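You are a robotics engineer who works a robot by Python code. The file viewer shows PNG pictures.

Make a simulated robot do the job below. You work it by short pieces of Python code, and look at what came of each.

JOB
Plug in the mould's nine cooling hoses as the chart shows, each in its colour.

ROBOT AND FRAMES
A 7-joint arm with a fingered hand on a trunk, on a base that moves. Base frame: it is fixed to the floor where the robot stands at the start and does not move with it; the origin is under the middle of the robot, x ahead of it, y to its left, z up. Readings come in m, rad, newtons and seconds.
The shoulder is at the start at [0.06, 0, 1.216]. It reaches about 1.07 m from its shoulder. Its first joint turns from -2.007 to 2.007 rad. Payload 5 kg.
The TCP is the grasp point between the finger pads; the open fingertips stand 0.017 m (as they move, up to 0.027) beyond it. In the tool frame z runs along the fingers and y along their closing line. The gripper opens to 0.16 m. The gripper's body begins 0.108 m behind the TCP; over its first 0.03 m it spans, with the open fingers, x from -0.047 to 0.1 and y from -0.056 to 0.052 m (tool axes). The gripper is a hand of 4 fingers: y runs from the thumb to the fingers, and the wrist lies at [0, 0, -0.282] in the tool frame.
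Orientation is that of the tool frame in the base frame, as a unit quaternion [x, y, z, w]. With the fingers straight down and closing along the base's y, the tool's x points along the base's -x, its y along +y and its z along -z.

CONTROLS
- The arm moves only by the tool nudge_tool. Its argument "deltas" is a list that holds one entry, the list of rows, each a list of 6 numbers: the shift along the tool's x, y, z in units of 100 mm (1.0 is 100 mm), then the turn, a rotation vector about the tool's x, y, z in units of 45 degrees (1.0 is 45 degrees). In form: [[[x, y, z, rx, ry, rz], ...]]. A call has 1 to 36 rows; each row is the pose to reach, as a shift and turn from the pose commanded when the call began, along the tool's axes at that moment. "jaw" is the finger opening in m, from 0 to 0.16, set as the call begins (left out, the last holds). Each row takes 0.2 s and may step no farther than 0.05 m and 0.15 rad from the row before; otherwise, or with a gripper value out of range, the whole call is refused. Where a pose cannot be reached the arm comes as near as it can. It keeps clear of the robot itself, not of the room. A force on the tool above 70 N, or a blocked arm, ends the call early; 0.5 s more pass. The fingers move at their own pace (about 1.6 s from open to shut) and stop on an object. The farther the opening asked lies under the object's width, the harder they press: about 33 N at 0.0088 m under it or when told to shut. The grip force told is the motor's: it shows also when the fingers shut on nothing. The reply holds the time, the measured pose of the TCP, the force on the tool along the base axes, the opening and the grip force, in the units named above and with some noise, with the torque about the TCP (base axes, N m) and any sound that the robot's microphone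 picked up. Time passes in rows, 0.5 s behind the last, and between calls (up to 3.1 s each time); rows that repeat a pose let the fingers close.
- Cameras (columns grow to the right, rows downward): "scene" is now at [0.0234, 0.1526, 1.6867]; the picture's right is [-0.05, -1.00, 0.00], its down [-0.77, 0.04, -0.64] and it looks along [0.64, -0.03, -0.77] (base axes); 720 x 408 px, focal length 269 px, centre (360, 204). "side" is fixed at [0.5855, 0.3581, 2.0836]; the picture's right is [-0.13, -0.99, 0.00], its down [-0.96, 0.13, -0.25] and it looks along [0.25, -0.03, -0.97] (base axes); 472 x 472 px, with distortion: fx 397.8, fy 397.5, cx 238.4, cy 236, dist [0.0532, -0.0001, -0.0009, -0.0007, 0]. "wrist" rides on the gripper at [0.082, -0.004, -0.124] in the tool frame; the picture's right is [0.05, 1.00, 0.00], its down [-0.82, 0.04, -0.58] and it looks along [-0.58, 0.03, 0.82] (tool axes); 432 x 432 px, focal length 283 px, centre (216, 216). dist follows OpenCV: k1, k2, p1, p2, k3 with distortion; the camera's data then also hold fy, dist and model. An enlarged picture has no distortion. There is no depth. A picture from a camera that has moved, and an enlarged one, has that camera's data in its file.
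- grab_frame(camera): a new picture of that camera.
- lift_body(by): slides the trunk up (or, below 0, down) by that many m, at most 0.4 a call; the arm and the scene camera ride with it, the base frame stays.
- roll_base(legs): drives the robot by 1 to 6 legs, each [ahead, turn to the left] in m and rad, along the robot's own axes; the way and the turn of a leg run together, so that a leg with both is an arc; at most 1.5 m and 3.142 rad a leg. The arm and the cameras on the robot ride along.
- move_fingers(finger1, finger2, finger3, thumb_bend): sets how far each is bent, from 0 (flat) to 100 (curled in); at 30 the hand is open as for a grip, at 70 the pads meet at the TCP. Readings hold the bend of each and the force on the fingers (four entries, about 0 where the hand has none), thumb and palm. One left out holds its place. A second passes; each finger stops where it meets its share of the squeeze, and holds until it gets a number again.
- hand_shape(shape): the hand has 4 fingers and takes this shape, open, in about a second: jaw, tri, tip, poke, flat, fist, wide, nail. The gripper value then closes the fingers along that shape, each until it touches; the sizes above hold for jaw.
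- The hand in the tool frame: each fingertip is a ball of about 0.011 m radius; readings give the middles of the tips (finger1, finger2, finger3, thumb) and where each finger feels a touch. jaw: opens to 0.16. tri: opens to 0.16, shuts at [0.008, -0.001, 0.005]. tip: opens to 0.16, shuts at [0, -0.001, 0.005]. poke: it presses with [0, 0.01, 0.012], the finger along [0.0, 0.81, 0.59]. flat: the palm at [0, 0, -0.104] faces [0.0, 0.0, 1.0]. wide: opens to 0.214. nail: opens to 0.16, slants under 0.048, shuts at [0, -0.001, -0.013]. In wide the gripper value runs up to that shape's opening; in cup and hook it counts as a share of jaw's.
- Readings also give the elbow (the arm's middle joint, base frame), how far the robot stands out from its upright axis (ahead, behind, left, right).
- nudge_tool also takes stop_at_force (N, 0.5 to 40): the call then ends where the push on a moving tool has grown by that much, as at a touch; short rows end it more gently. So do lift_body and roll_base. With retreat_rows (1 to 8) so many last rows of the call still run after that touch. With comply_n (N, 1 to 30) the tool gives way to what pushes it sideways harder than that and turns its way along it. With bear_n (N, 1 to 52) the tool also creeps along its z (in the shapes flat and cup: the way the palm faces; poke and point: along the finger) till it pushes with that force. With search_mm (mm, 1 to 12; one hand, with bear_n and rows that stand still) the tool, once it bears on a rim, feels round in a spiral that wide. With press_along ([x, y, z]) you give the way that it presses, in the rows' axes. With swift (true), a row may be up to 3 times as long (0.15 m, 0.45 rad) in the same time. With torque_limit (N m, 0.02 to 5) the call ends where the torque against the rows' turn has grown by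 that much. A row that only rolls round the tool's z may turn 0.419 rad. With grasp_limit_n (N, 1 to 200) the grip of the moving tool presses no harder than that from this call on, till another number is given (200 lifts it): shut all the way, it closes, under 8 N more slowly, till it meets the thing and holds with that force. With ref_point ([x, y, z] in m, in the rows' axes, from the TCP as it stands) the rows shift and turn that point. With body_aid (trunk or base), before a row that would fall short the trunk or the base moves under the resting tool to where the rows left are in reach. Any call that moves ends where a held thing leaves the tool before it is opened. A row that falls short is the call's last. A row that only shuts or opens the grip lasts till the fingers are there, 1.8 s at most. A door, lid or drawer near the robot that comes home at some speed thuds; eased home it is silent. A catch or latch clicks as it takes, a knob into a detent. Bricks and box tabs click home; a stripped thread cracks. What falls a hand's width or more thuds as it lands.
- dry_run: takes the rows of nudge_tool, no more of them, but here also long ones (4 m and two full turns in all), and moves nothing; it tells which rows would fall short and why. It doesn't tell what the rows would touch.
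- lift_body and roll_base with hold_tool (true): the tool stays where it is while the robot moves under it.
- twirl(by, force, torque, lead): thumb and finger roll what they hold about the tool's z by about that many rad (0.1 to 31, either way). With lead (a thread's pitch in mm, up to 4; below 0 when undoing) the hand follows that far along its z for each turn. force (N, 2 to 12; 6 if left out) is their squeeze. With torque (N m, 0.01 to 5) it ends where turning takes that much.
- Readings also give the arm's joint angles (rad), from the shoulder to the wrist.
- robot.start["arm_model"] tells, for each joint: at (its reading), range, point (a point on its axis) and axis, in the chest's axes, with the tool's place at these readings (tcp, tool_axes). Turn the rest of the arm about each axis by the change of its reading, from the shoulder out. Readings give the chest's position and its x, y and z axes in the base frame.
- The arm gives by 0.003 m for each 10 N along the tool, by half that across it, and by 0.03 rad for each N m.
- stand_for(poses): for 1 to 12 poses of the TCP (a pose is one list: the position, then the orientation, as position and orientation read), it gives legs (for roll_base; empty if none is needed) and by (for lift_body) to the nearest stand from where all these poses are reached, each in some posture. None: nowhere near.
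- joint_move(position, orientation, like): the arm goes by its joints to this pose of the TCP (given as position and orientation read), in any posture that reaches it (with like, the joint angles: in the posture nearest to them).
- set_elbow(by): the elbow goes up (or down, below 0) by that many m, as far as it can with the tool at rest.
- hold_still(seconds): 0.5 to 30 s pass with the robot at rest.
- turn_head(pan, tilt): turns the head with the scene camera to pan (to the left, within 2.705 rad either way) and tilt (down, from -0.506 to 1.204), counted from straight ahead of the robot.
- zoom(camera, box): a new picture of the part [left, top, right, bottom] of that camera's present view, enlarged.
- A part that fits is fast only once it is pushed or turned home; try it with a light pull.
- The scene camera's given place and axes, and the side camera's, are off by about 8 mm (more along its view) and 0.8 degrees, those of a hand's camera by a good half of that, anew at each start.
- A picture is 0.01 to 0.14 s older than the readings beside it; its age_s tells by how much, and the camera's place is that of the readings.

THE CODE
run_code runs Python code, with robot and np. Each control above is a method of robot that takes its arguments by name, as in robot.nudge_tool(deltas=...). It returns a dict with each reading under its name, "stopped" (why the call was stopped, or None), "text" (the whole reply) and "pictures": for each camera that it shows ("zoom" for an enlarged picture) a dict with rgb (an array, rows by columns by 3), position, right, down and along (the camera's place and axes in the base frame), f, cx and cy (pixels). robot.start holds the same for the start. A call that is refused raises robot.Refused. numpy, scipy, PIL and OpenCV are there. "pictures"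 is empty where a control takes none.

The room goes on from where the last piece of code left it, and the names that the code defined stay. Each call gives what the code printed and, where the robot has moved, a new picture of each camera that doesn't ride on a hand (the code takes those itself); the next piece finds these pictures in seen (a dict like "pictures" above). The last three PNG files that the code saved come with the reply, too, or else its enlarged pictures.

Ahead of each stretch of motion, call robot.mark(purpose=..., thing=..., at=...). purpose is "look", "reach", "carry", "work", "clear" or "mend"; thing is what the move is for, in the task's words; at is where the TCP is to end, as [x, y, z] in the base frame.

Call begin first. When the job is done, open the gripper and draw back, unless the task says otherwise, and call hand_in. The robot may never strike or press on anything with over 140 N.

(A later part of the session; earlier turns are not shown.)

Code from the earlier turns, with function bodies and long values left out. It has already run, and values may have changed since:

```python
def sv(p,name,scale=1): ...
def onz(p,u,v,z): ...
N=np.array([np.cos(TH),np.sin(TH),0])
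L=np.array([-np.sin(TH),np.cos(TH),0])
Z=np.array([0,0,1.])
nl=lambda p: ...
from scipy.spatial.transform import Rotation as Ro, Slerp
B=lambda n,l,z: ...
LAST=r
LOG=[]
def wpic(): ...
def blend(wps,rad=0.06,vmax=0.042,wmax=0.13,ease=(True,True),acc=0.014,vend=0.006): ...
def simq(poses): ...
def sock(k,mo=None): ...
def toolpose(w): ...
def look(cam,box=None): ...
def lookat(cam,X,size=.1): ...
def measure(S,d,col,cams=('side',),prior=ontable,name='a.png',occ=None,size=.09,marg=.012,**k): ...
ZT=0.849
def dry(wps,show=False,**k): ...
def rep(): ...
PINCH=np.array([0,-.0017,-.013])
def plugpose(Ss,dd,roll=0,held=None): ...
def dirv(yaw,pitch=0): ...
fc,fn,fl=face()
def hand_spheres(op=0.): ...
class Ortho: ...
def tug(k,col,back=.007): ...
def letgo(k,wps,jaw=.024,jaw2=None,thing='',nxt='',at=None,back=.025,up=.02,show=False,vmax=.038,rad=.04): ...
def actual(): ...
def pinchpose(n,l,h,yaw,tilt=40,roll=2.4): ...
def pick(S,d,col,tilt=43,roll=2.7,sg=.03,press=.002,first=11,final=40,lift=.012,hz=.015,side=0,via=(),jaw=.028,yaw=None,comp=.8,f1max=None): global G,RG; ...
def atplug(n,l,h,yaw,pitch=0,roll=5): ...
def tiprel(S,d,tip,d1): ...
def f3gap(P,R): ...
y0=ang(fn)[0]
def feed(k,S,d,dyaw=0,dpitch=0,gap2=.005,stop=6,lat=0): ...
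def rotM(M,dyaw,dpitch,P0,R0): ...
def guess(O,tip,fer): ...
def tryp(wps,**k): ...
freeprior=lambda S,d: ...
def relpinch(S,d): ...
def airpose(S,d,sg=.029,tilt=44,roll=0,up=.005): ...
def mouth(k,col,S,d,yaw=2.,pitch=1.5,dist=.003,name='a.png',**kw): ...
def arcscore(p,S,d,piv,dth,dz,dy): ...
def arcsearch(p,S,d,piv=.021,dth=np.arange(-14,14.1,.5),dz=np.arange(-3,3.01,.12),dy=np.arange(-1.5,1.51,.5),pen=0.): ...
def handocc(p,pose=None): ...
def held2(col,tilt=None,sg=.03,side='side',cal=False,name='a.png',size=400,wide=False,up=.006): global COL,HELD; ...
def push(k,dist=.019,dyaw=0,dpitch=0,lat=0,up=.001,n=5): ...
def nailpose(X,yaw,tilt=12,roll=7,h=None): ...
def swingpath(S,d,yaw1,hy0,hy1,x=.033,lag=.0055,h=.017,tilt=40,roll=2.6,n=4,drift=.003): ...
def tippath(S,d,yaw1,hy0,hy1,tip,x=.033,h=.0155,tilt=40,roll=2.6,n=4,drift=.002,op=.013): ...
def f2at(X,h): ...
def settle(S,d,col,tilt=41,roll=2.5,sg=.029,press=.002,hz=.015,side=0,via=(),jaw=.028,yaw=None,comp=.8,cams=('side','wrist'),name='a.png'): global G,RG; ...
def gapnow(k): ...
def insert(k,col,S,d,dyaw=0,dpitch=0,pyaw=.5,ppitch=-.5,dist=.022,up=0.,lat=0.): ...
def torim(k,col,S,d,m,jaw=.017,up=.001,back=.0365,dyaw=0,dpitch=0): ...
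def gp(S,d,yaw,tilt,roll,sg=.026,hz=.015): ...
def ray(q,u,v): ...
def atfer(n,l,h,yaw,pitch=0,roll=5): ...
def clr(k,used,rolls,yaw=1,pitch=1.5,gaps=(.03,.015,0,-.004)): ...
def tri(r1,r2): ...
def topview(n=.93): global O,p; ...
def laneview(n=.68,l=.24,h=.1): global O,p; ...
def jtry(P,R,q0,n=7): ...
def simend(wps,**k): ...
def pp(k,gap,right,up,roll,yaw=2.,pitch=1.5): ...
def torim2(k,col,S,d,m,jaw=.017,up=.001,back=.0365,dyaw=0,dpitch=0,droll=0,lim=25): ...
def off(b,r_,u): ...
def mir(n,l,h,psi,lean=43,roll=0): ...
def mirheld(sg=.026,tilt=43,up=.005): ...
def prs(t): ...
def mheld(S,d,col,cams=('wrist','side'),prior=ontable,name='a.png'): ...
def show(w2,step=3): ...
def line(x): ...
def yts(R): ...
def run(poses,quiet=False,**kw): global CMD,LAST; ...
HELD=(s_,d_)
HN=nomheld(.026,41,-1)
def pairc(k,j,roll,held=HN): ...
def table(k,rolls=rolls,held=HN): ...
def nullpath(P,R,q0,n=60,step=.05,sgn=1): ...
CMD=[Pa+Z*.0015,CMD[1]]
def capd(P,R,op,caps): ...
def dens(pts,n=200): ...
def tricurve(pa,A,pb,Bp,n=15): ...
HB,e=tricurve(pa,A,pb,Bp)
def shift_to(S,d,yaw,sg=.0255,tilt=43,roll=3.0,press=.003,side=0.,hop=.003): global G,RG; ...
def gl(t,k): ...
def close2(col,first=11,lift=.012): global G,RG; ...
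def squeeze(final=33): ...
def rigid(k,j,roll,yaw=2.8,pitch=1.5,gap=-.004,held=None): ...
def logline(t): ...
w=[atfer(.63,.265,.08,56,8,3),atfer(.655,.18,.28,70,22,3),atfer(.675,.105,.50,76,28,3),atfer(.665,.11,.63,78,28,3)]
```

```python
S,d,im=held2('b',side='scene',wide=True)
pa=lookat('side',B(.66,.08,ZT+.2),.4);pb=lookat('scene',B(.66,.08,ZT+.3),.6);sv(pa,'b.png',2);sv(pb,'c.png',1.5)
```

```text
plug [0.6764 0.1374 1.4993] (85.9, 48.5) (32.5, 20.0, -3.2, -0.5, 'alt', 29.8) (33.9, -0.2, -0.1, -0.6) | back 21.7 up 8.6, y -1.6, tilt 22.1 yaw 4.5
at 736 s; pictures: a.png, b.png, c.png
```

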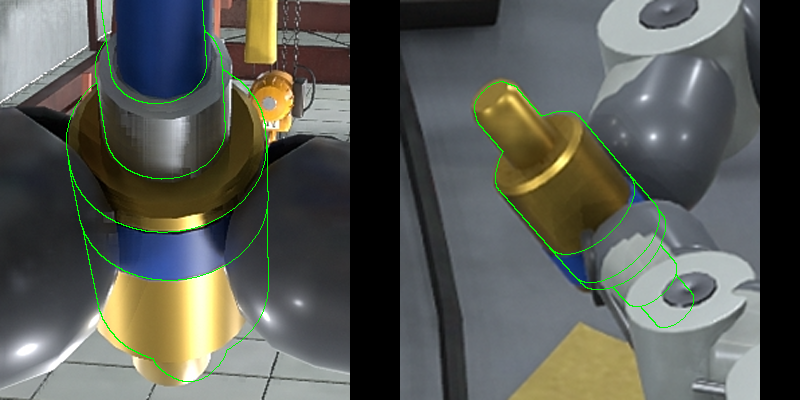

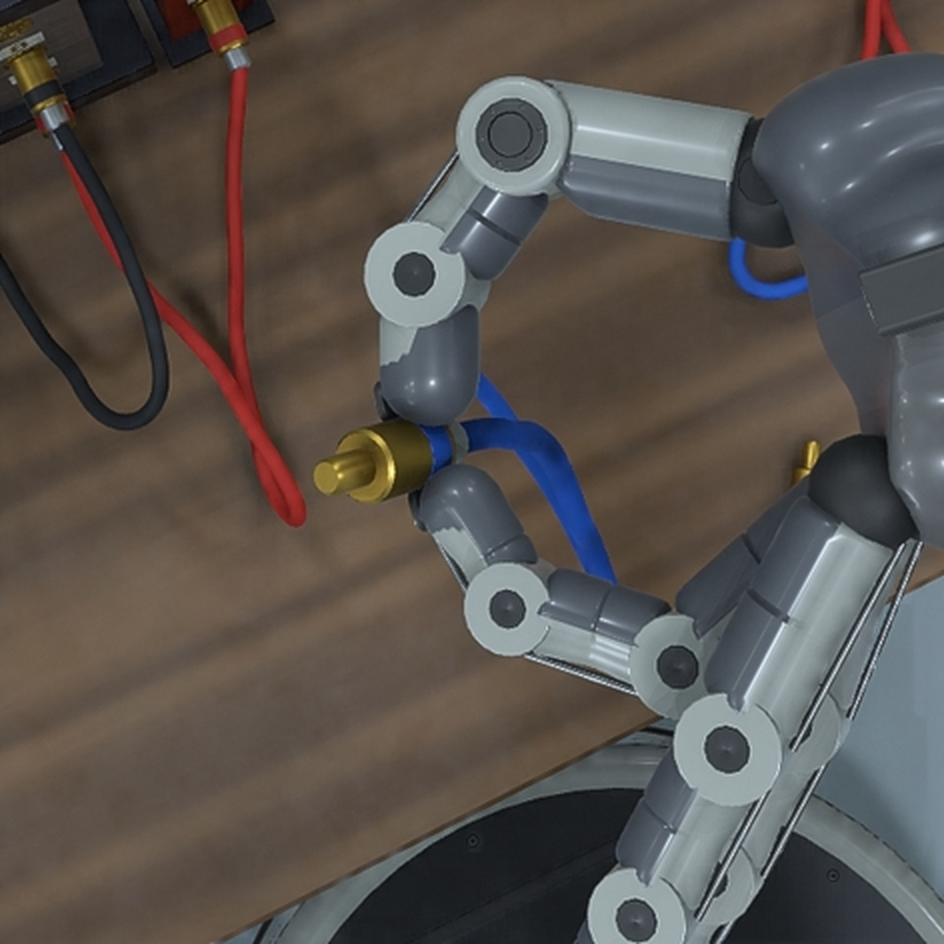

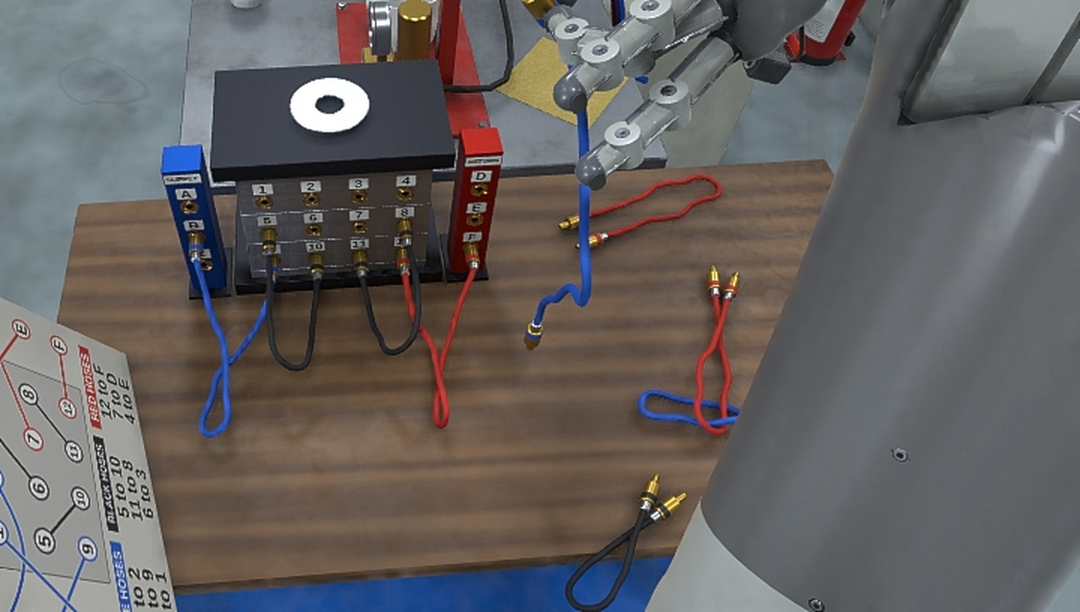

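```python
c0=B(.824,.563,ZT+.008);pF=B(.776,.615,ZT+.117);p12=B(.689,.593,ZT+.116);p8=B(.682,.621,ZT+.166)
ce=(p12-pF);ce[2]=0;ce/=np.linalg.norm(ce);cu=p8-c0;cu-=ce*(cu@ce);cu/=np.linalg.norm(cu);print(nl(ce),nl(cu))
def chartd(X):
    v=X-c0;a=np.clip(v@ce,0,.42);b=np.clip(v@cu,0,.30);return np.linalg.norm(v-np.outer(a,ce)-np.outer(b,cu),axis=1)-.003
def boxd(X,lo,hi):
    Y=np.c_[X@N,X@L,X[:,2]-ZT];return np.linalg.norm(np.maximum(np.maximum(np.array(lo)-Y,Y-np.array(hi)),0),axis=1)
def polyd(X,Pl): return np.linalg.norm(X[:,None]-Pl[None],axis=2).min(1)
def plugd(X,k):
    c=sock(k);x=-((X-c)@fn);rad=np.hypot((X-c)@fl,(X-c)[:,2])
    return np.minimum(np.hypot(np.maximum(rad-.0095,0),np.maximum(x-.028,0)),np.hypot(np.maximum(rad-.0055,0),np.maximum(x-.04,0)))
def clrC(P,R,op=0.):
    nm,H=hand_spheres(op);X=P+H[:,:3]@R.T;r_=H[:,3];o={}
    for name,dd in [('chart',chartd(X)),('B',plugd(X,'B')),('mf',boxd(X,(.9235,.429,0),(.975,.479,.245))),('plate',boxd(X,(.905,.418,0),(.99,.49,.007))),('hoseB',polyd(X,HB[1:32])-.004),('9',plugd(X,'9')),('5',plugd(X,'5'))]:
        dd=dd-r_;i=dd.argmin();o[name]=(round(float(dd[i])*1e3),str(nm[i]))
    return o
print(nl(np.array([1,0,0.])),np.allclose(nl(B(.3,.2,.1)),[.3,.2,.1]),B(.3,.2,0)@N)
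res=[]
for n_ in (.86,.88,.90,.92):
  for l_ in (.50,.52,.54,.56):
    for yaw in (-30,-20,-10,0,10):
        os_=[clrC(*pinchpose(n_,l_,h,yaw,43,3),op=.009) for h in (.0162,.04,.07,.10,.13,.16,.2,.24)]
        m={k:min(o[k] for o in os_) for k in ('chart','B','mf','plate','hoseB')}
        res.append((min(m[k][0] for k in ('chart','B','mf','plate')),n_,l_,yaw,m))
for x in sorted(res,key=lambda x:-x[0])[:25]: print(x)
```

```text
[-0.9695 -0.2452  0.    ] [-0.1224  0.484   0.8665]
[ 0.9511 -0.309   0.    ] True 0.29999999999999993
(1, 0.92, 0.56, 10, {'chart': (1, 'f1'), 'B': (7, 'th'), 'mf': (3, 'th'), 'plate': (9, 'th'), 'hoseB': (23, 'th')})
(-2, 0.9, 0.52, -10, {'chart': (-2, 'cam'), 'B': (-1, 'th'), 'mf': (19, 'th'), 'plate': (0, 'th'), 'hoseB': (-7, 'th')})
(-6, 0.88, 0.5, -10, {'chart': (-6, 'f1'), 'B': (1, 'th'), 'mf': (35, 'th'), 'plate': (18, 'th'), 'hoseB': (-18, 'th')})
(-8, 0.88, 0.5, -20, {'chart': (-8, 'cam'), 'B': (7, 'th'), 'mf': (40, 'th'), 'plate': (22, 'th'), 'hoseB': (-12, 'th')})
(-9, 0.92, 0.54, 0, {'chart': (6, 'cam'), 'B': (-9, 'th'), 'mf': (1, 'th'), 'plate': (-2, 'th'), 'hoseB': (5, 'th')})
(-10, 0.9, 0.5, -20, {'chart': (-3, 'cam'), 'B': (-10, 'th'), 'mf': (20, 'th'), 'plate': (3, 'th'), 'hoseB': (-16, 'th')})
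(-10, 0.9, 0.54, 0, {'chart': (-10, 'f1'), 'B': (-1, 'th'), 'mf': (17, 'th'), 'plate': (1, 'th'), 'hoseB': (1, 'th')})
(-11, 0.9, 0.52, 0, {'chart': (-3, 'f1'), 'B': (-11, 'th'), 'mf': (13, 'th'), 'plate': (-3, 'th'), 'hoseB': (-15, 'th')})
(-11, 0.92, 0.56, 0, {'chart': (-11, 'cam'), 'B': (11, 'th'), 'mf': (14, 'th'), 'plate': (10, 'th'), 'hoseB': (23, 'th')})
(-12, 0.9, 0.5, -10, {'chart': (11, 'f1'), 'B': (-12, 'th'), 'mf': (15, 'th'), 'plate': (-1, 'th'), 'hoseB': (-19, 'th')})
(-13, 0.86, 0.5, -20, {'chart': (-13, 'f1'), 'B': (24, 'th'), 'mf': (59, 'f2'), 'plate': (39, 'f2'), 'hoseB': (-9, 'th')})
(-13, 0.88, 0.5, 0, {'chart': (-13, 'f1'), 'B': (-6, 'th'), 'mf': (31, 'th'), 'plate': (13, 'th'), 'hoseB': (-14, 'th')})
(-13, 0.9, 0.5, 0, {'chart': (5, 'f1'), 'B': (-13, 'th'), 'mf': (11, 'th'), 'plate': (-4, 'th'), 'hoseB': (-16, 'th')})
(-13, 0.9, 0.54, 10, {'chart': (-13, 'f1'), 'B': (-9, 'th'), 'mf': (10, 'th'), 'plate': (-2, 'th'), 'hoseB': (-2, 'th')})
(-13, 0.92, 0.54, 10, {'chart': (6, 'f1'), 'B': (-13, 'th'), 'mf': (-7, 'th'), 'plate': (-2, 'th'), 'hoseB': (3, 'th')})
(-14, 0.86, 0.5, 0, {'chart': (-14, 'f1'), 'B': (14, 'th'), 'mf': (51, 'th'), 'plate': (33, 'th'), 'hoseB': (-15, 'th')})
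(-14, 0.86, 0.54, 0, {'chart': (-14, 'f1'), 'B': (30, 'th'), 'mf': (55, 'th'), 'plate': (36, 'th'), 'hoseB': (11, 'th')})
(-14, 0.9, 0.5, 10, {'chart': (-4, 'f1'), 'B': (-14, 'th'), 'mf': (6, 'th'), 'plate': (-5, 'th'), 'hoseB': (-20, 'palm')})
(-14, 0.92, 0.5, -20, {'chart': (1, 'cam'), 'B': (-14, 'th'), 'mf': (0, 'th'), 'plate': (-5, 'th'), 'hoseB': (-14, 'th')})
(-14, 0.92, 0.5, -10, {'chart': (19, 'cam'), 'B': (-14, 'th'), 'mf': (-5, 'th'), 'plate': (-5, 'th'), 'hoseB': (-20, 'th')})
(-14, 0.92, 0.5, 0, {'chart': (22, 'f1'), 'B': (-14, 'th'), 'mf': (-9, 'th'), 'plate': (-5, 'th'), 'hoseB': (-17, 'th')})
(-14, 0.92, 0.5, 10, {'chart': (15, 'f1'), 'B': (-14, 'th'), 'mf': (-14, 'th'), 'plate': (-5, 'th'), 'hoseB': (-26, 'palm')})
(-14, 0.92, 0.54, -10, {'chart': (-14, 'cam'), 'B': (0, 'th'), 'mf': (8, 'th'), 'plate': (-2, 'th'), 'hoseB': (6, 'th')})
(-15, 0.86, 0.5, -10, {'chart': (-15, 'f1'), 'B': (19, 'th'), 'mf': (55, 'th'), 'plate': (37, 'th'), 'hoseB': (-15, 'th')})
(-15, 0.86, 0.5, 10, {'chart': (-15, 'f1'), 'B': (6, 'th'), 'mf': (46, 'th'), 'plate': (28, 'th'), 'hoseB': (-20, 'th')})
at 736 s; pictures: none, as the robot has not moved
```

```python
def pinR(n,l,h,yaw,pitch,roll,held=HN):
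    R=plugpose(B(0,0,0),dirv(yaw,pitch),roll,held=held)[1];return B(n,l,ZT+h)-R@PINCH,R
for n_ in (.74,.78,.80,.82,.84,.86,.875):
  for h in (.07,.09,.11,.13,.16):
    best=None
    for l_ in np.arange(.46,.57,.01):
      for yaw in (-15,0,15):
        for roll in (10,25,40,55):
            o=clrC(*pinR(n_,l_,h,yaw,10,roll));m=min(o[k][0] for k in ('chart','B','mf','hoseB'))
            if best is None or m>best[0]: best=(m,round(l_,2),yaw,roll,o['chart'],o['hoseB'])
    print(n_,h,best)
```

```text
0.74 0.07 (3, np.float64(0.52), 15, 55, (4, 'f1'), (3, 'th'))
0.74 0.09 (16, np.float64(0.46), -15, 40, (28, 'f1'), (16, 'th'))
0.74 0.11 (30, np.float64(0.46), -15, 40, (38, 'f1'), (30, 'th'))
0.74 0.13 (43, np.float64(0.46), -15, 40, (48, 'f1'), (43, 'th'))
0.74 0.16 (63, np.float64(0.46), -15, 40, (63, 'f1'), (66, 'th'))
0.78 0.07 (8, np.float64(0.46), 15, 55, (63, 'f1'), (8, 'th'))
0.78 0.09 (13, np.float64(0.52), 0, 55, (15, 'f1'), (13, 'th'))
0.78 0.11 (19, np.float64(0.52), 0, 55, (25, 'f1'), (19, 'th'))
0.78 0.13 (31, np.float64(0.49), -15, 40, (32, 'f1'), (31, 'th'))
0.78 0.16 (50, np.float64(0.48), -15, 40, (55, 'f1'), (50, 'th'))
0.8 0.07 (12, np.float64(0.46), 15, 40, (36, 'f1'), (12, 'cam'))
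0.8 0.09 (11, np.float64(0.53), 0, 55, (11, 'f1'), (16, 'th'))
0.8 0.11 (21, np.float64(0.53), 0, 55, (21, 'f1'), (22, 'th'))
0.8 0.13 (28, np.float64(0.53), 0, 55, (31, 'f1'), (28, 'th'))
0.8 0.16 (45, np.float64(0.46), -15, 25, (53, 'f1'), (45, 'th'))
0.82 0.07 (8, np.float64(0.46), 0, 25, (9, 'f1'), (8, 'th'))
0.82 0.09 (12, np.float64(0.47), 15, 55, (73, 'f1'), (12, 'th'))
0.82 0.11 (17, np.float64(0.54), 0, 55, (17, 'f1'), (25, 'th'))
0.82 0.13 (27, np.float64(0.54), 0, 55, (27, 'f1'), (28, 'th'))
0.82 0.16 (40, np.float64(0.46), -15, 10, (40, 'f1'), (42, 'th'))
0.84 0.07 (10, np.float64(0.46), 0, 25, (13, 'f1'), (10, 'cam'))
0.84 0.09 (16, np.float64(0.47), 15, 55, (77, 'f1'), (16, 'th'))
0.84 0.11 (16, np.float64(0.52), -15, 55, (19, 'cam'), (16, 'th'))
0.84 0.13 (22, np.float64(0.55), 0, 55, (22, 'f1'), (27, 'th'))
0.84 0.16 (38, np.float64(0.47), -15, 10, (44, 'f1'), (38, 'th'))
0.86 0.07 (12, np.float64(0.46), 0, 25, (18, 'f1'), (12, 'cam'))
0.86 0.09 (12, np.float64(0.46), 15, 40, (59, 'f1'), (12, 'th'))
0.86 0.11 (16, np.float64(0.55), 0, 55, (19, 'f1'), (16, 'th'))
0.86 0.13 (21, np.float64(0.56), 0, 55, (21, 'f1'), (29, 'th'))
0.86 0.16 (35, np.float64(0.52), -15, 25, (39, 'f1'), (35, 'th'))
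0.875 0.07 (11, np.float64(0.46), 0, 10, (17, 'f1'), (11, 'cam'))
0.875 0.09 (14, np.float64(0.46), 0, 25, (36, 'f1'), (14, 'th'))
0.875 0.11 (14, np.float64(0.53), -15, 55, (18, 'cam'), (14, 'th'))
0.875 0.13 (24, np.float64(0.56), 0, 55, (31, 'f1'), (24, 'th'))
0.875 0.16 (33, np.float64(0.53), -15, 10, (33, 'f1'), (41, 'th'))
at 736 s; pictures: none, as the robot has not moved
```

```python
G,RG=pinchpose(.665,.35,.0205,40,43,3)
w=[pinchpose(.60,.19,.585,88,66,3),pinchpose(.60,.23,.44,90,62,3),pinchpose(.63,.30,.27,78,56,3),pinchpose(.66,.345,.10,52,47,3),pinchpose(.665,.35,.032,41,43,3),(G,RG)]
show(w,2)
for w_ in w: print(clrC(*w_)['chart'],clrC(*w_)['hoseB'])
```

```text
[0.66  0.137 1.479] [ 0.17  0.24 -0.45  1.88 -1.19 -2.33  0.19  0.  ]
[0.623 0.176 1.448] [ 0.08  0.19 -0.46  2.   -1.34 -2.24  0.07  0.  ]
[0.598 0.212 1.39 ] [-0.01  0.2  -0.47  2.12 -1.47 -2.07 -0.13  0.  ]
[0.598 0.234 1.313] [-0.06  0.33 -0.47  2.19 -1.52 -1.89 -0.37  0.  ]
[0.606 0.26  1.237] [-0.12  0.46 -0.46  2.25 -1.48 -1.71 -0.57  0.  ]
[0.62  0.29  1.163] [-0.17  0.6  -0.42  2.28 -1.34 -1.54 -0.75  0.  ]
[0.634 0.316 1.089] [-0.21  0.76 -0.35  2.3  -1.12 -1.4  -0.91  0.  ]
[0.649 0.336 1.012] [-0.25  0.91 -0.25  2.3  -0.81 -1.29 -1.05  0.  ]
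[0.663 0.353 0.934] [-0.3   1.08 -0.14  2.24 -0.46 -1.21 -1.15  0.  ]
[0.67  0.358 0.872] [-0.33  1.22 -0.08  2.16 -0.2  -1.17 -1.19  0.  ]
[0.67  0.358 0.86 ] [-0.34  1.25 -0.07  2.14 -0.17 -1.18 -1.19  0.  ]
20 every row is in reach
(520, 'f1') (562, 'th')
(418, 'f1') (422, 'th')
(261, 'f3') (248, 'th')
(104, 'f1') (90, 'f2')
(55, 'f1') (59, 'f2')
(51, 'f3') (59, 'f2')
at 736 s; pictures: scene, side
```

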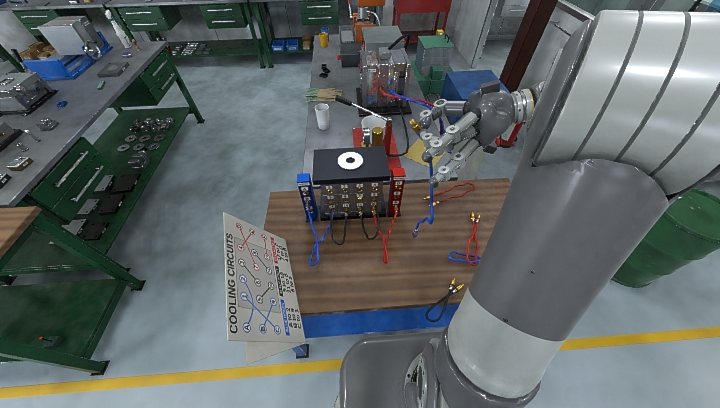

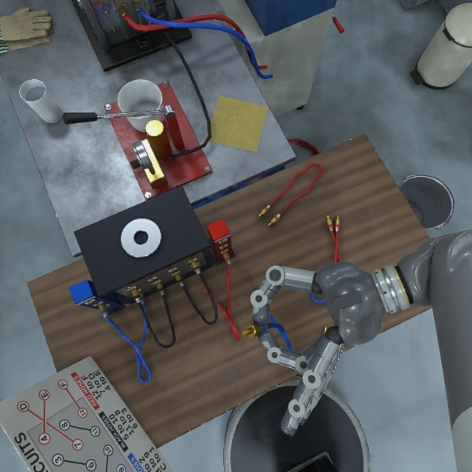

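```python
for h in (.04,.08,.12,.16,.2,.24): print(h,nl(onz(pb,531/1.5,345/1.5,ZT+h)).round(3),'bend',nl(onz(pb,583/1.5,302/1.5,ZT+h+.15)).round(3))
print(nl(tri(ray(pb,545/1.5,303/1.5),ray(pa,482/2,378/2))[0])-[0,0,ZT],tri(ray(pb,545/1.5,303/1.5),ray(pa,482/2,378/2))[1])
print(nl(tri(ray(pb,583/1.5,302/1.5),ray(pa,610/2,600/2))[0])-[0,0,ZT],tri(ray(pb,583/1.5,302/1.5),ray(pa,610/2,600/2))[1])
sv(look('wrist'),'c.png',1.5);sv(lookat('scene',B(.66,.06,ZT+.2),.25),'a.png')
```

```text
0.04 [0.775 0.026 0.889] bend [ 0.735 -0.003  1.039]
0.08 [0.75  0.037 0.929] bend [0.708 0.011 1.079]
0.12 [0.726 0.048 0.969] bend [0.681 0.026 1.119]
0.16 [0.702 0.059 1.009] bend [0.654 0.041 1.159]
0.2 [0.677 0.07  1.049] bend [0.627 0.055 1.199]
0.24 [0.653 0.081 1.089] bend [0.6   0.07  1.239]
[0.6923 0.0624 0.2574] 0.00255014672021853
[0.6041 0.0688 0.385 ] 0.001843780836377803
at 736 s; pictures: c.png, a.png
```

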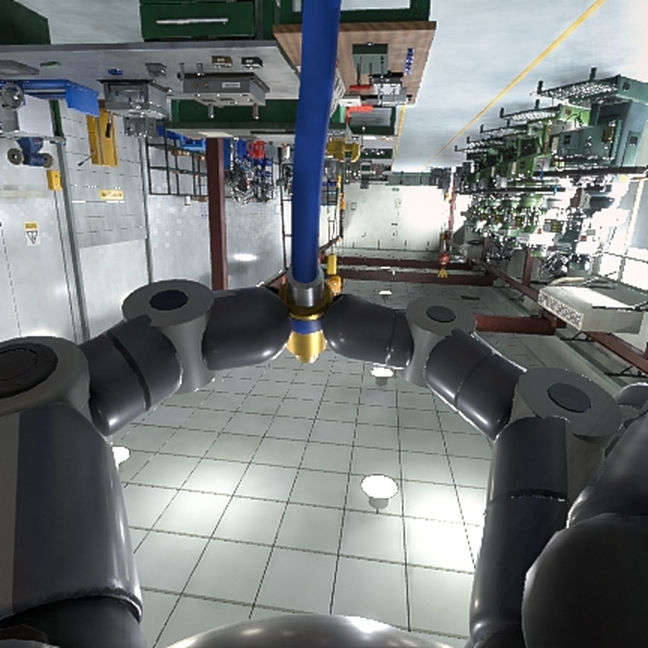

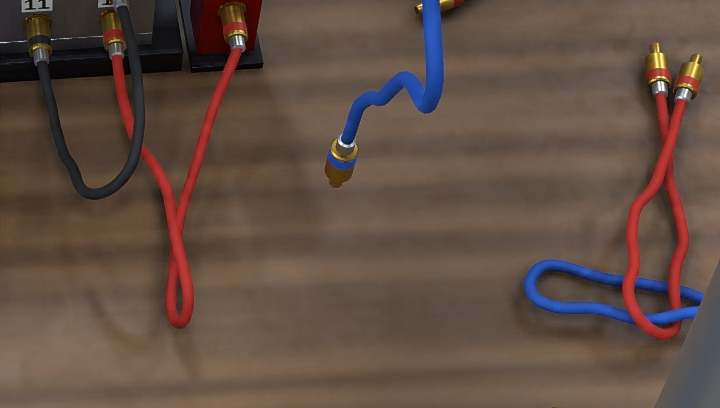

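```python
w=[pinchpose(.59,.235,.575,88,68,3),pinchpose(.578,.27,.46,92,64,3),pinchpose(.615,.325,.28,80,57,3),pinchpose(.655,.352,.11,54,48,3)]
robot.mark(purpose='carry',thing='blue hose C-1 (lay it in the front lane)',at=G.tolist())
r=run(dry(w,rad=.06,vmax=.03));rep()
sv(lookat('scene',B(.62,.25,ZT+.03),.6),'a.png');O=Ortho(.62,.25,.5);O.show('b.png');sv(look('wrist'),'c.png',1.5)
```

```text
t 741.6 nl [0.6629 0.3631 0.9519] err [4.573  1.6941 1.379 ] F [ 0.4 -0.4  0.2] T [ 0.02  0.   -0.03] gap 0.1342 grip 26.5 q [-0.32  1.05 -0.17  2.25 -0.5  -1.24 -1.12]  
 pinch z 0.9607 ff [0.0, 25.5, 0.0, 0.0, 26.3, 0.0] touch [None, [0.0013, 0.0061, -0.0028], None, [0.002, -0.0103, -0.0023]] tips [[30.3, 126.8, -17.1], [-0.3, 12.6, -12.1], [-29.3, 123.7, -14.0], [-0.1, -18.3, -12.0]]
at 742 s; pictures: scene, side, a.png, b.png, c.png
```

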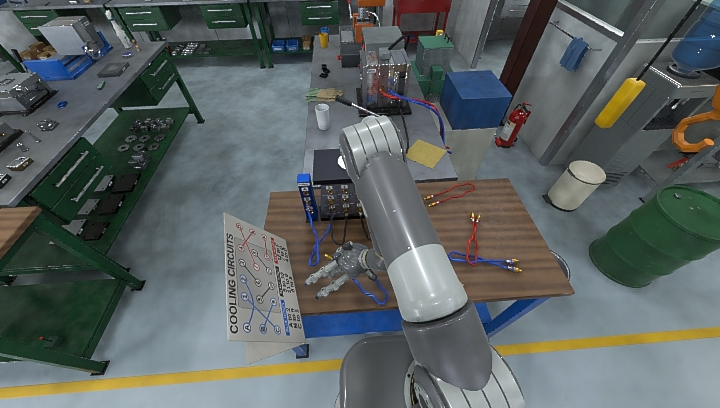

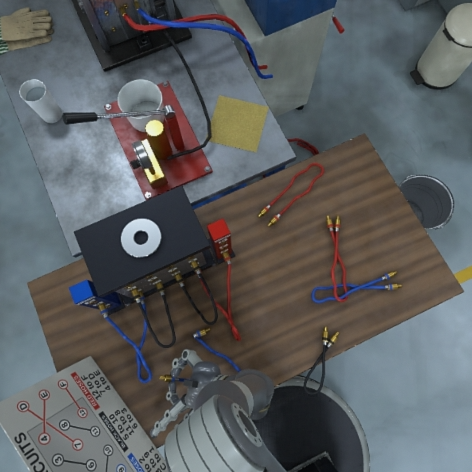

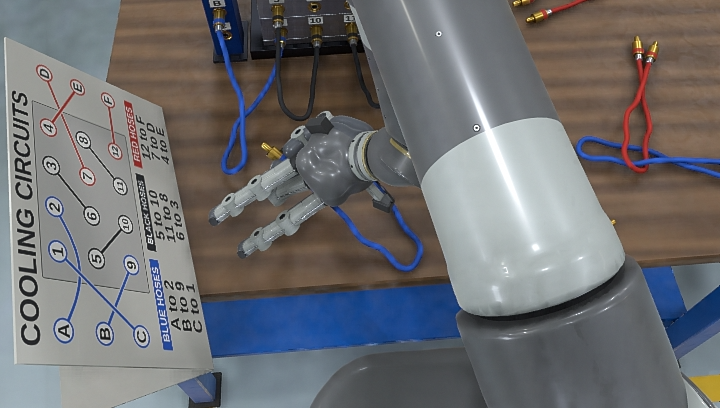

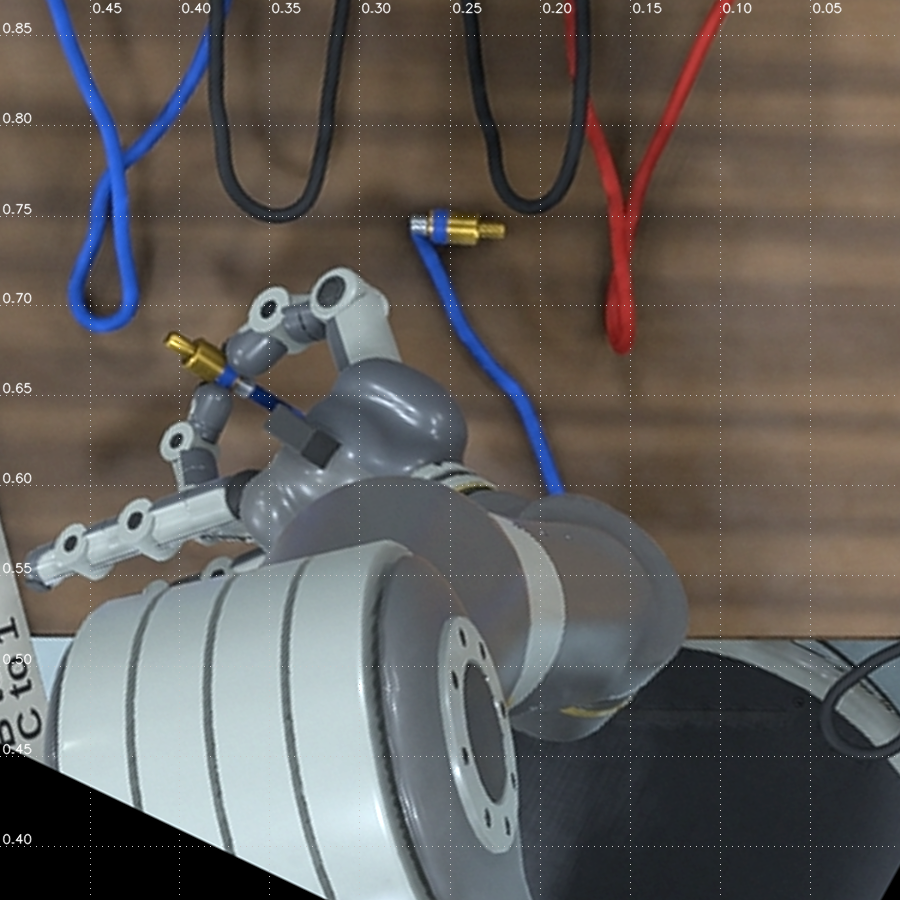

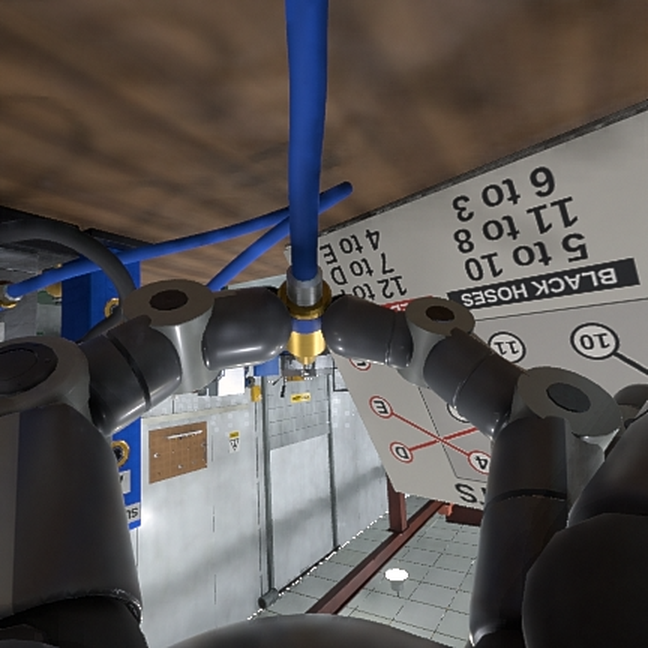

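```python
G,RG=pinchpose(.662,.358,.0205,50,43,3)
r=run(dry([pinchpose(.661,.357,.04,51,44,3),(G,RG)],rad=.01,vmax=.025));rep()
robot.mark(purpose='reach',thing='blue hose C-1, first plug (fresh grip)',at=G.tolist())
r=run([tuple(CMD)]*3,jaw=.028,grasp_limit_n=11);rep()
P,R=actual();S=P+R@PINCH+dirv(50,0)*.024;S[2]=ZT+.0095;d=dirv(50,0)
S,d,im=measure(S,d,'b',cams=('side','wrist'),occ=handocc);relpinch(S,d)
sv(look('wrist'),'c.png',1.5);O=Ortho(.62,.3,.4);O.show('b.png')
```

```text
t 743.0 nl [0.6705 0.3679 0.8619] err [5.1089 1.2926 1.6794] F [-0.4 -0.3  1.2] T [-0.08  0.02  0.04] gap 0.1341 grip 25.9 q [-0.36  1.25 -0.13  2.09 -0.38 -1.15 -1.14]  
 pinch z 0.8710 ff [0.1, 26.1, 0.1, 0.1, 26.8, 0.1] touch [None, [0.001, 0.0061, -0.0021], None, [0.0008, -0.0108, -0.0029]] tips [[30.3, 126.8, -17.1], [-0.3, 12.6, -12.1], [-29.3, 123.7, -14.0], [-0.1, -18.3, -12.0]]
t 744.8 nl [0.6704 0.3677 0.8617] err [4.952  1.1333 1.4794] F [-0.1  0.3  0.3] T [ 0.   -0.03  0.01] gap 0.0275 grip 0.1 q [-0.36  1.25 -0.13  2.09 -0.38 -1.15 -1.15]  
 pinch z 0.8707 ff [0.0, 0.0, 0.0, 0.1, 0.0, 0.0] touch None tips [[29.7, 124.6, -15.2], [0.2, 25.1, -11.3], [-29.5, 124.8, -15.0], [0.5, -26.8, -14.1]]
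plug [0.6829 0.3802 0.8592] (51.5, -1.2) 361
pinch back 26.3 left 0.5 up 11.1 | tilt 44.1 yaw -0.3
at 745 s; pictures: scene, side, a.png, c.png, b.png
```

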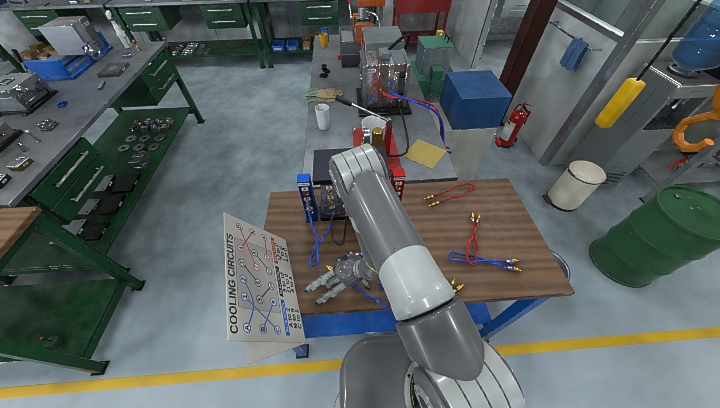

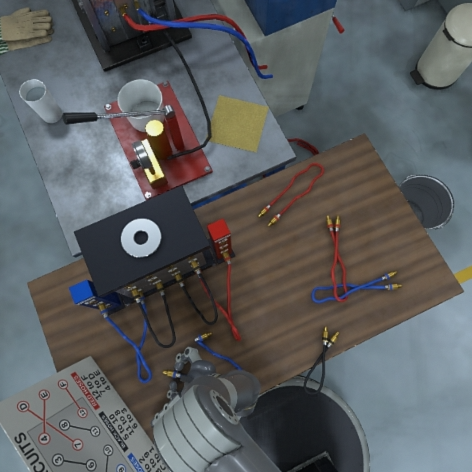

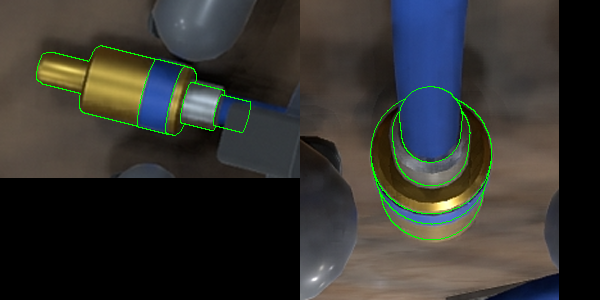

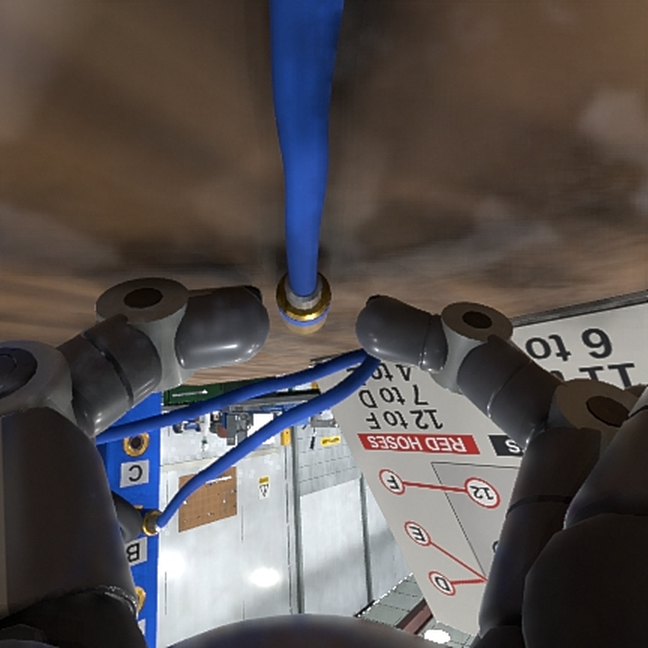

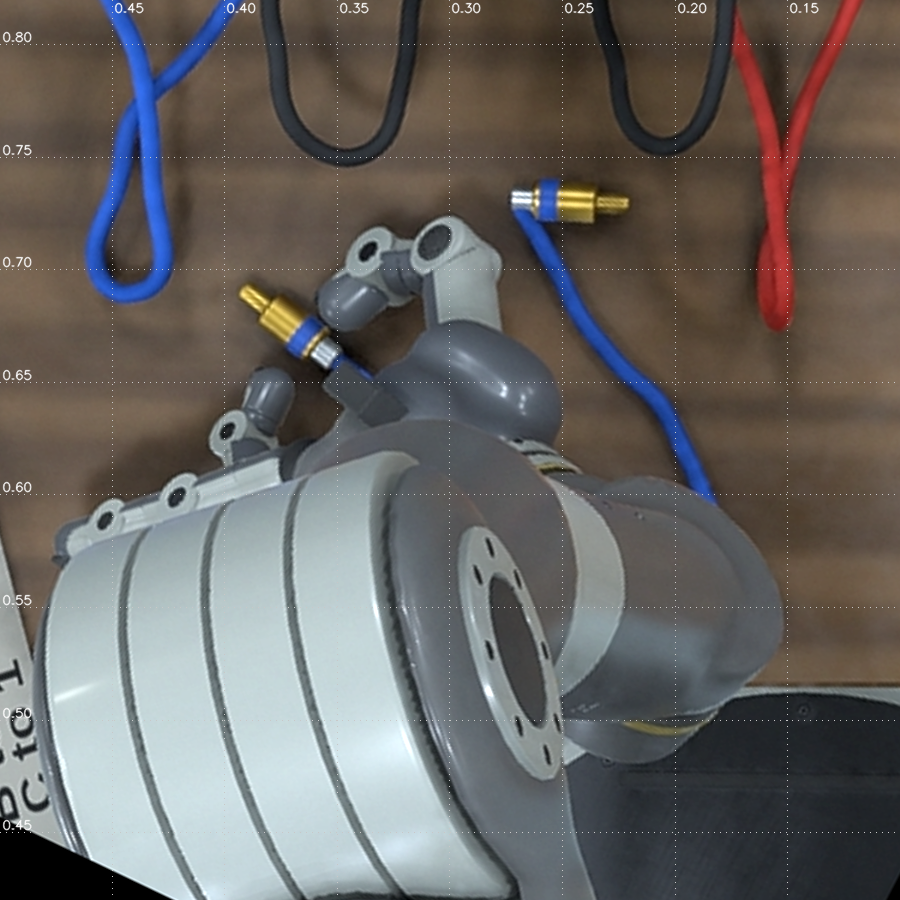

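```python
r=shift_to(S,d,50.,sg=.026,press=.0036,hop=.002)
S,d,im=measure(S,d,'b',cams=('side','wrist'),occ=handocc);relpinch(S,d)
P,R=actual();v=P+R@np.array([0,-.0012,-.013])-S
if abs(-v@d-.0255)<.002 and abs(d@R[:,1])<.08 and 3<LAST['finger forces'][4]<9.5:
    ok=close2('b');print(ok)
    if ok:
        robot.mark(purpose='carry',thing='blue hose C-1, first plug',at=sock('C').tolist())
        print(squeeze());S,d,im=held2('b',tilt=43,sg=.025)
```

```text
t 746.3 nl [0.6711 0.3673 0.8546] err [5.7543 0.6043 2.2794] F [ 1.6 -0.1  9.3] T [-0.03  0.13  0.01] gap 0.0277 grip 0.1 q [-0.37  1.26 -0.14  2.07 -0.38 -1.15 -1.14]  
 pinch z 0.8644 ff [2.1, 0.1, 0.1, 0.0, 6.7, 0.0] touch [[0.036, 0.1245, -0.0096], None, None, [0.0066, -0.0271, -0.0028]] tips [[29.6, 125.4, -16.1], [0.2, 25.1, -11.3], [-29.5, 124.8, -15.0], [-0.2, -26.4, -14.2]]
plug [0.6828 0.3802 0.8586] (51.7, -0.9) 352
pinch back 26.0 left -0.9 up 5.3 | tilt 43.9 yaw -0.2
 pinch z 0.8647 ff [3.7, 8.4, 0.2, 0.1, 10.9, 0.0] touch [[0.0361, 0.1227, -0.0077], [-0.0003, 0.0056, -0.0091], None, [0.0025, -0.0145, -0.0081]] tips [[29.9, 123.8, -14.8], [0.3, 13.6, -12.1], [-29.8, 113.9, -5.3], [-0.1, -21.0, -15.0]]
gap 0.0111 g 11.0
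 pinch z 0.8732 ff [2.1, 6.8, 0.0, 0.0, 6.8, 0.0] touch [[0.0358, 0.111, 0.001], [0.0011, 0.006, -0.0093], None, [0.0017, -0.0113, -0.0111]] tips [[29.3, 111.9, -5.6], [-0.1, 13.7, -11.1], [-29.7, 100.3, 2.1], [-0.4, -19.7, -14.2]]
gap 0.0092 g 6.1 None
True
 pinch z 0.8744 ff [4.5, 26.7, 0.0, 0.1, 26.8, 0.0] touch [[0.0355, 0.1074, 0.0041], [-0.0012, 0.0073, -0.0044], None, [-0.0024, -0.0114, -0.0052]] tips [[30.3, 108.7, -2.5], [-0.1, 13.7, -11.1], [-30.3, 96.1, 3.4], [0.0, -18.5, -14.3]]
gap 0.0076 g 33.3 None
 pinch z 0.8740 ff [0.0, 27.6, 0.0, 0.0, 27.5, 0.1] touch [None, [-0.001, 0.0066, -0.0047], None, [-0.002, -0.0112, -0.0042]] tips [[29.8, 126.3, -15.3], [-0.1, 13.7, -11.1], [-30.2, 124.6, -16.0], [0.0, -18.5, -14.3]]
True
plug [0.6838 0.3801 0.8682] (49.9, 0.3) (37.3, 0.5, 0.8, -0.5, 'alt', 29.4) (37.4, -0.2, 0.1, 0.2) | back 27.0 up 5.7, y -1.4, tilt 42.5 yaw -1.9
at 751 s; pictures: scene, side, a.png
```

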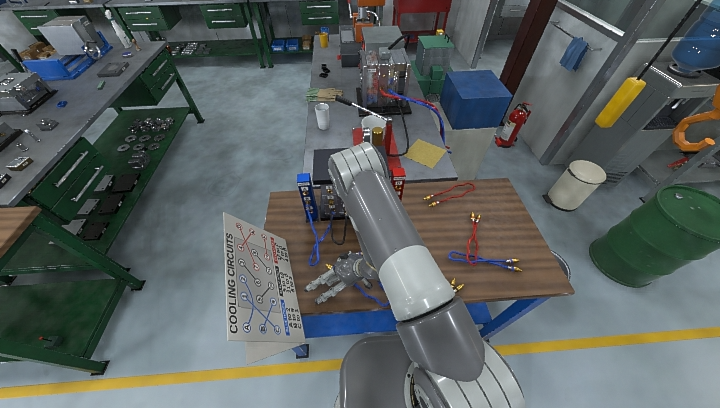

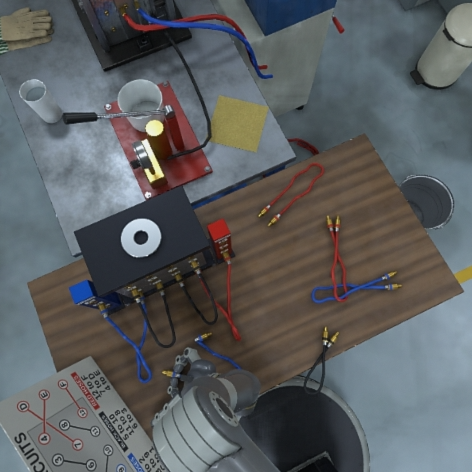

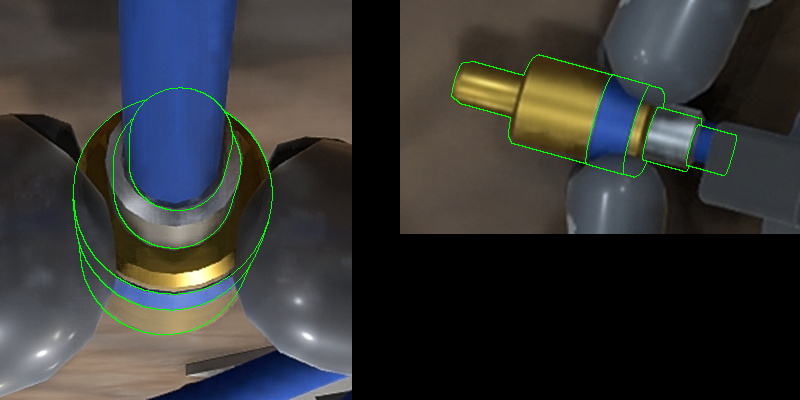

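```python
def resync():
    global CMD
    Ps=[];Rs=[]
    for i in range(4):
        P,R=toolpose(wpic());Ps.append(P);Rs.append(R)
    P=np.mean(Ps,0);R=Ro.from_matrix(Rs).mean().as_matrix()
    print('resync',((nl(P)-nl(CMD[0]))*1e3).round(1),np.degrees(nl(Ro.from_matrix(R@CMD[1].T).as_rotvec())).round(2));CMD=[P,R]
resync()
def pinH(n,l,h,yaw,pitch,roll): return pinR(n,l,h,yaw,pitch,roll,held=HELD)
w=[pinH(.672,.375,.06,44,6,8),pinH(.70,.43,.115,26,10,28),pinH(.745,.49,.122,10,10,50),pinH(.80,.53,.115,3,8,55),pinH(.85,.545,.105,2,6,52),pinH(.865,.540,.082,2,4,42)]
ps=blend([tuple(CMD)]+w,rad=.03,vmax=.03);Q=simq(ps)
for p_,q_ in zip(ps,Q):
    o=clrC(*p_);print((nl(p_[0]+p_[1]@PINCH)-[0,0,ZT]).round(3),q_.round(2)[:7],o['chart'],o['hoseB'],o['B'],o['mf'])
tryp(w,rad=.03,vmax=.03);
```

```text
resync [5.  0.4 0.4] [ 0.06  0.25 -0.5 ]
[0.669 0.364 0.036] [-0.35  1.22 -0.12  2.11 -0.35 -1.18 -1.13] (55, 'f1') (47, 'f2') (224, 'th') (234, 'th')
[0.672 0.375 0.057] [-0.32  1.19 -0.07  2.15 -0.28 -1.24 -1.12] (52, 'f1') (40, 'f2') (212, 'th') (229, 'th')
[0.68  0.39  0.075] [-0.28  1.17 -0.01  2.16 -0.25 -1.26 -1.05] (49, 'f1') (38, 'f2') (197, 'th') (220, 'th')
[0.688 0.406 0.091] [-0.24  1.16  0.05  2.16 -0.23 -1.27 -0.98] (47, 'f1') (42, 'th') (184, 'th') (210, 'th')
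[0.697 0.423 0.106] [-0.21  1.15  0.11  2.15 -0.2  -1.28 -0.91] (47, 'f1') (49, 'th') (171, 'th') (201, 'th')
[0.707 0.44  0.115] [-0.17  1.17  0.17  2.13 -0.18 -1.29 -0.84] (46, 'f1') (46, 'th') (158, 'th') (191, 'th')
[0.721 0.457 0.118] [-0.13  1.21  0.23  2.08 -0.16 -1.32 -0.76] (43, 'f1') (35, 'th') (144, 'th') (179, 'th')
[0.734 0.475 0.12 ] [-0.1   1.26  0.3   2.03 -0.14 -1.34 -0.7 ] (42, 'f1') (28, 'th') (131, 'th') (168, 'th')
[0.751 0.493 0.121] [-0.09  1.31  0.35  1.96 -0.12 -1.34 -0.65] (39, 'f1') (18, 'th') (117, 'th') (154, 'th')
[0.773 0.51  0.118] [-0.1   1.34  0.38  1.89 -0.08 -1.31 -0.62] (33, 'f1') (13, 'th') (101, 'th') (134, 'th')
[0.797 0.526 0.115] [-0.13  1.36  0.4   1.8  -0.06 -1.26 -0.6 ] (26, 'f1') (19, 'th') (87, 'th') (113, 'th')
[0.824 0.537 0.11 ] [-0.16  1.37  0.39  1.72 -0.04 -1.18 -0.6 ] (19, 'f1') (19, 'th') (73, 'th') (90, 'th')
[0.848 0.543 0.102] [-0.21  1.36  0.37  1.64 -0.03 -1.06 -0.63] (10, 'f1') (14, 'th') (61, 'th') (70, 'th')
[0.86  0.542 0.089] [-0.26  1.35  0.32  1.6   0.03 -0.95 -0.7 ] (6, 'f1') (7, 'th') (57, 'th') (58, 'th')
[0.865 0.54  0.082] [-0.3   1.34  0.29  1.58  0.07 -0.9  -0.74] (5, 'f1') (5, 'th') (55, 'th') (53, 'th')
15 every row is in reach
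[[-0.35  1.22 -0.12  2.11 -0.35 -1.18 -1.13  0.  ]
 [-0.28  1.17 -0.01  2.16 -0.25 -1.26 -1.05  0.  ]
 [-0.21  1.15  0.11  2.15 -0.2  -1.28 -0.91  0.  ]
 [-0.13  1.21  0.23  2.08 -0.16 -1.32 -0.76  0.  ]
 [-0.09  1.31  0.35  1.96 -0.12 -1.34 -0.65  0.  ]
 [-0.13  1.36  0.4   1.8  -0.06 -1.26 -0.6   0.  ]
 [-0.21  1.36  0.37  1.64 -0.03 -1.06 -0.63  0.  ]
 [-0.3   1.34  0.29  1.58  0.07 -0.9  -0.74  0.  ]]
at 751 s; pictures: scene, side
```

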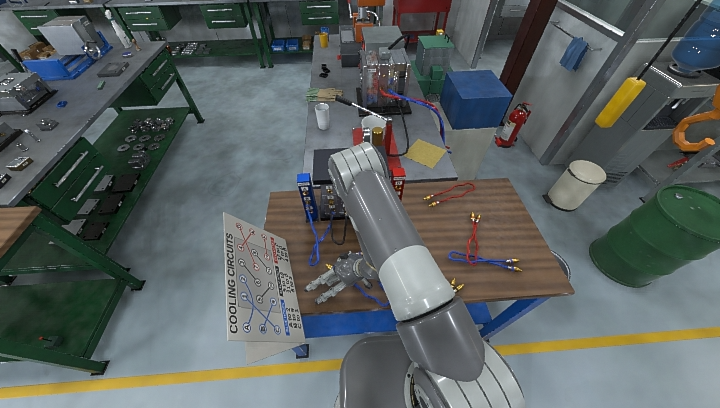

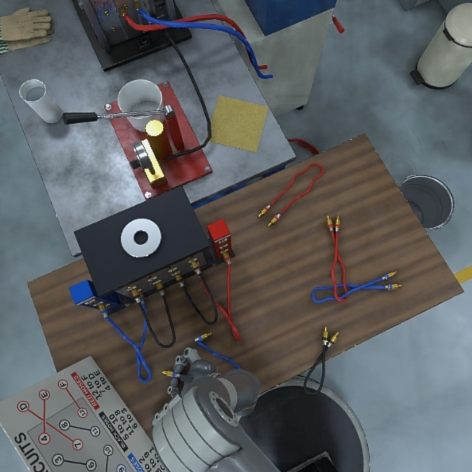

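```python
w=[pinH(.672,.375,.06,44,6,8),pinH(.70,.43,.118,26,10,28),pinH(.745,.49,.126,10,10,50),pinH(.80,.53,.118,3,8,55),pinH(.85,.541,.107,2,6,54),pinH(.865,.534,.085,2,4,47)]
print(clrC(*w[-1]))
r=run(dry(w,rad=.03,vmax=.028));rep()
sv(lookat('scene',B(.80,.46,ZT+.08),.4),'a.png');sv(lookat('side',B(.80,.46,ZT+.08),.4),'b.png',1.6);sv(look('wrist'),'c.png',1.5)
```

```text
{'chart': (14, 'f1'), 'B': (55, 'palm'), 'mf': (51, 'th'), 'plate': (56, 'th'), 'hoseB': (-2, 'th'), '9': (95, 'th'), '5': (82, 'palm')}
t 754.3 nl [0.8734 0.5428 0.931 ] err [-0.3948  0.1104  1.4582] F [ 0.1 -0.1 -0.7] T [0.   0.   0.02] gap 0.1335 grip 27.9 q [-0.24  1.36  0.32  1.58 -0.03 -0.96 -0.64]  
 pinch z 0.9362 ff [0.1, 27.4, 0.0, 0.0, 27.9, 0.1] touch [None, [-0.0009, 0.0069, -0.0042], None, [-0.0002, -0.0109, -0.0047]] tips [[29.8, 126.3, -15.3], [-0.1, 13.7, -11.1], [-29.6, 126.0, -15.3], [0.0, -18.5, -14.3]]
at 754 s; pictures: scene, side, a.png, b.png, c.png
```

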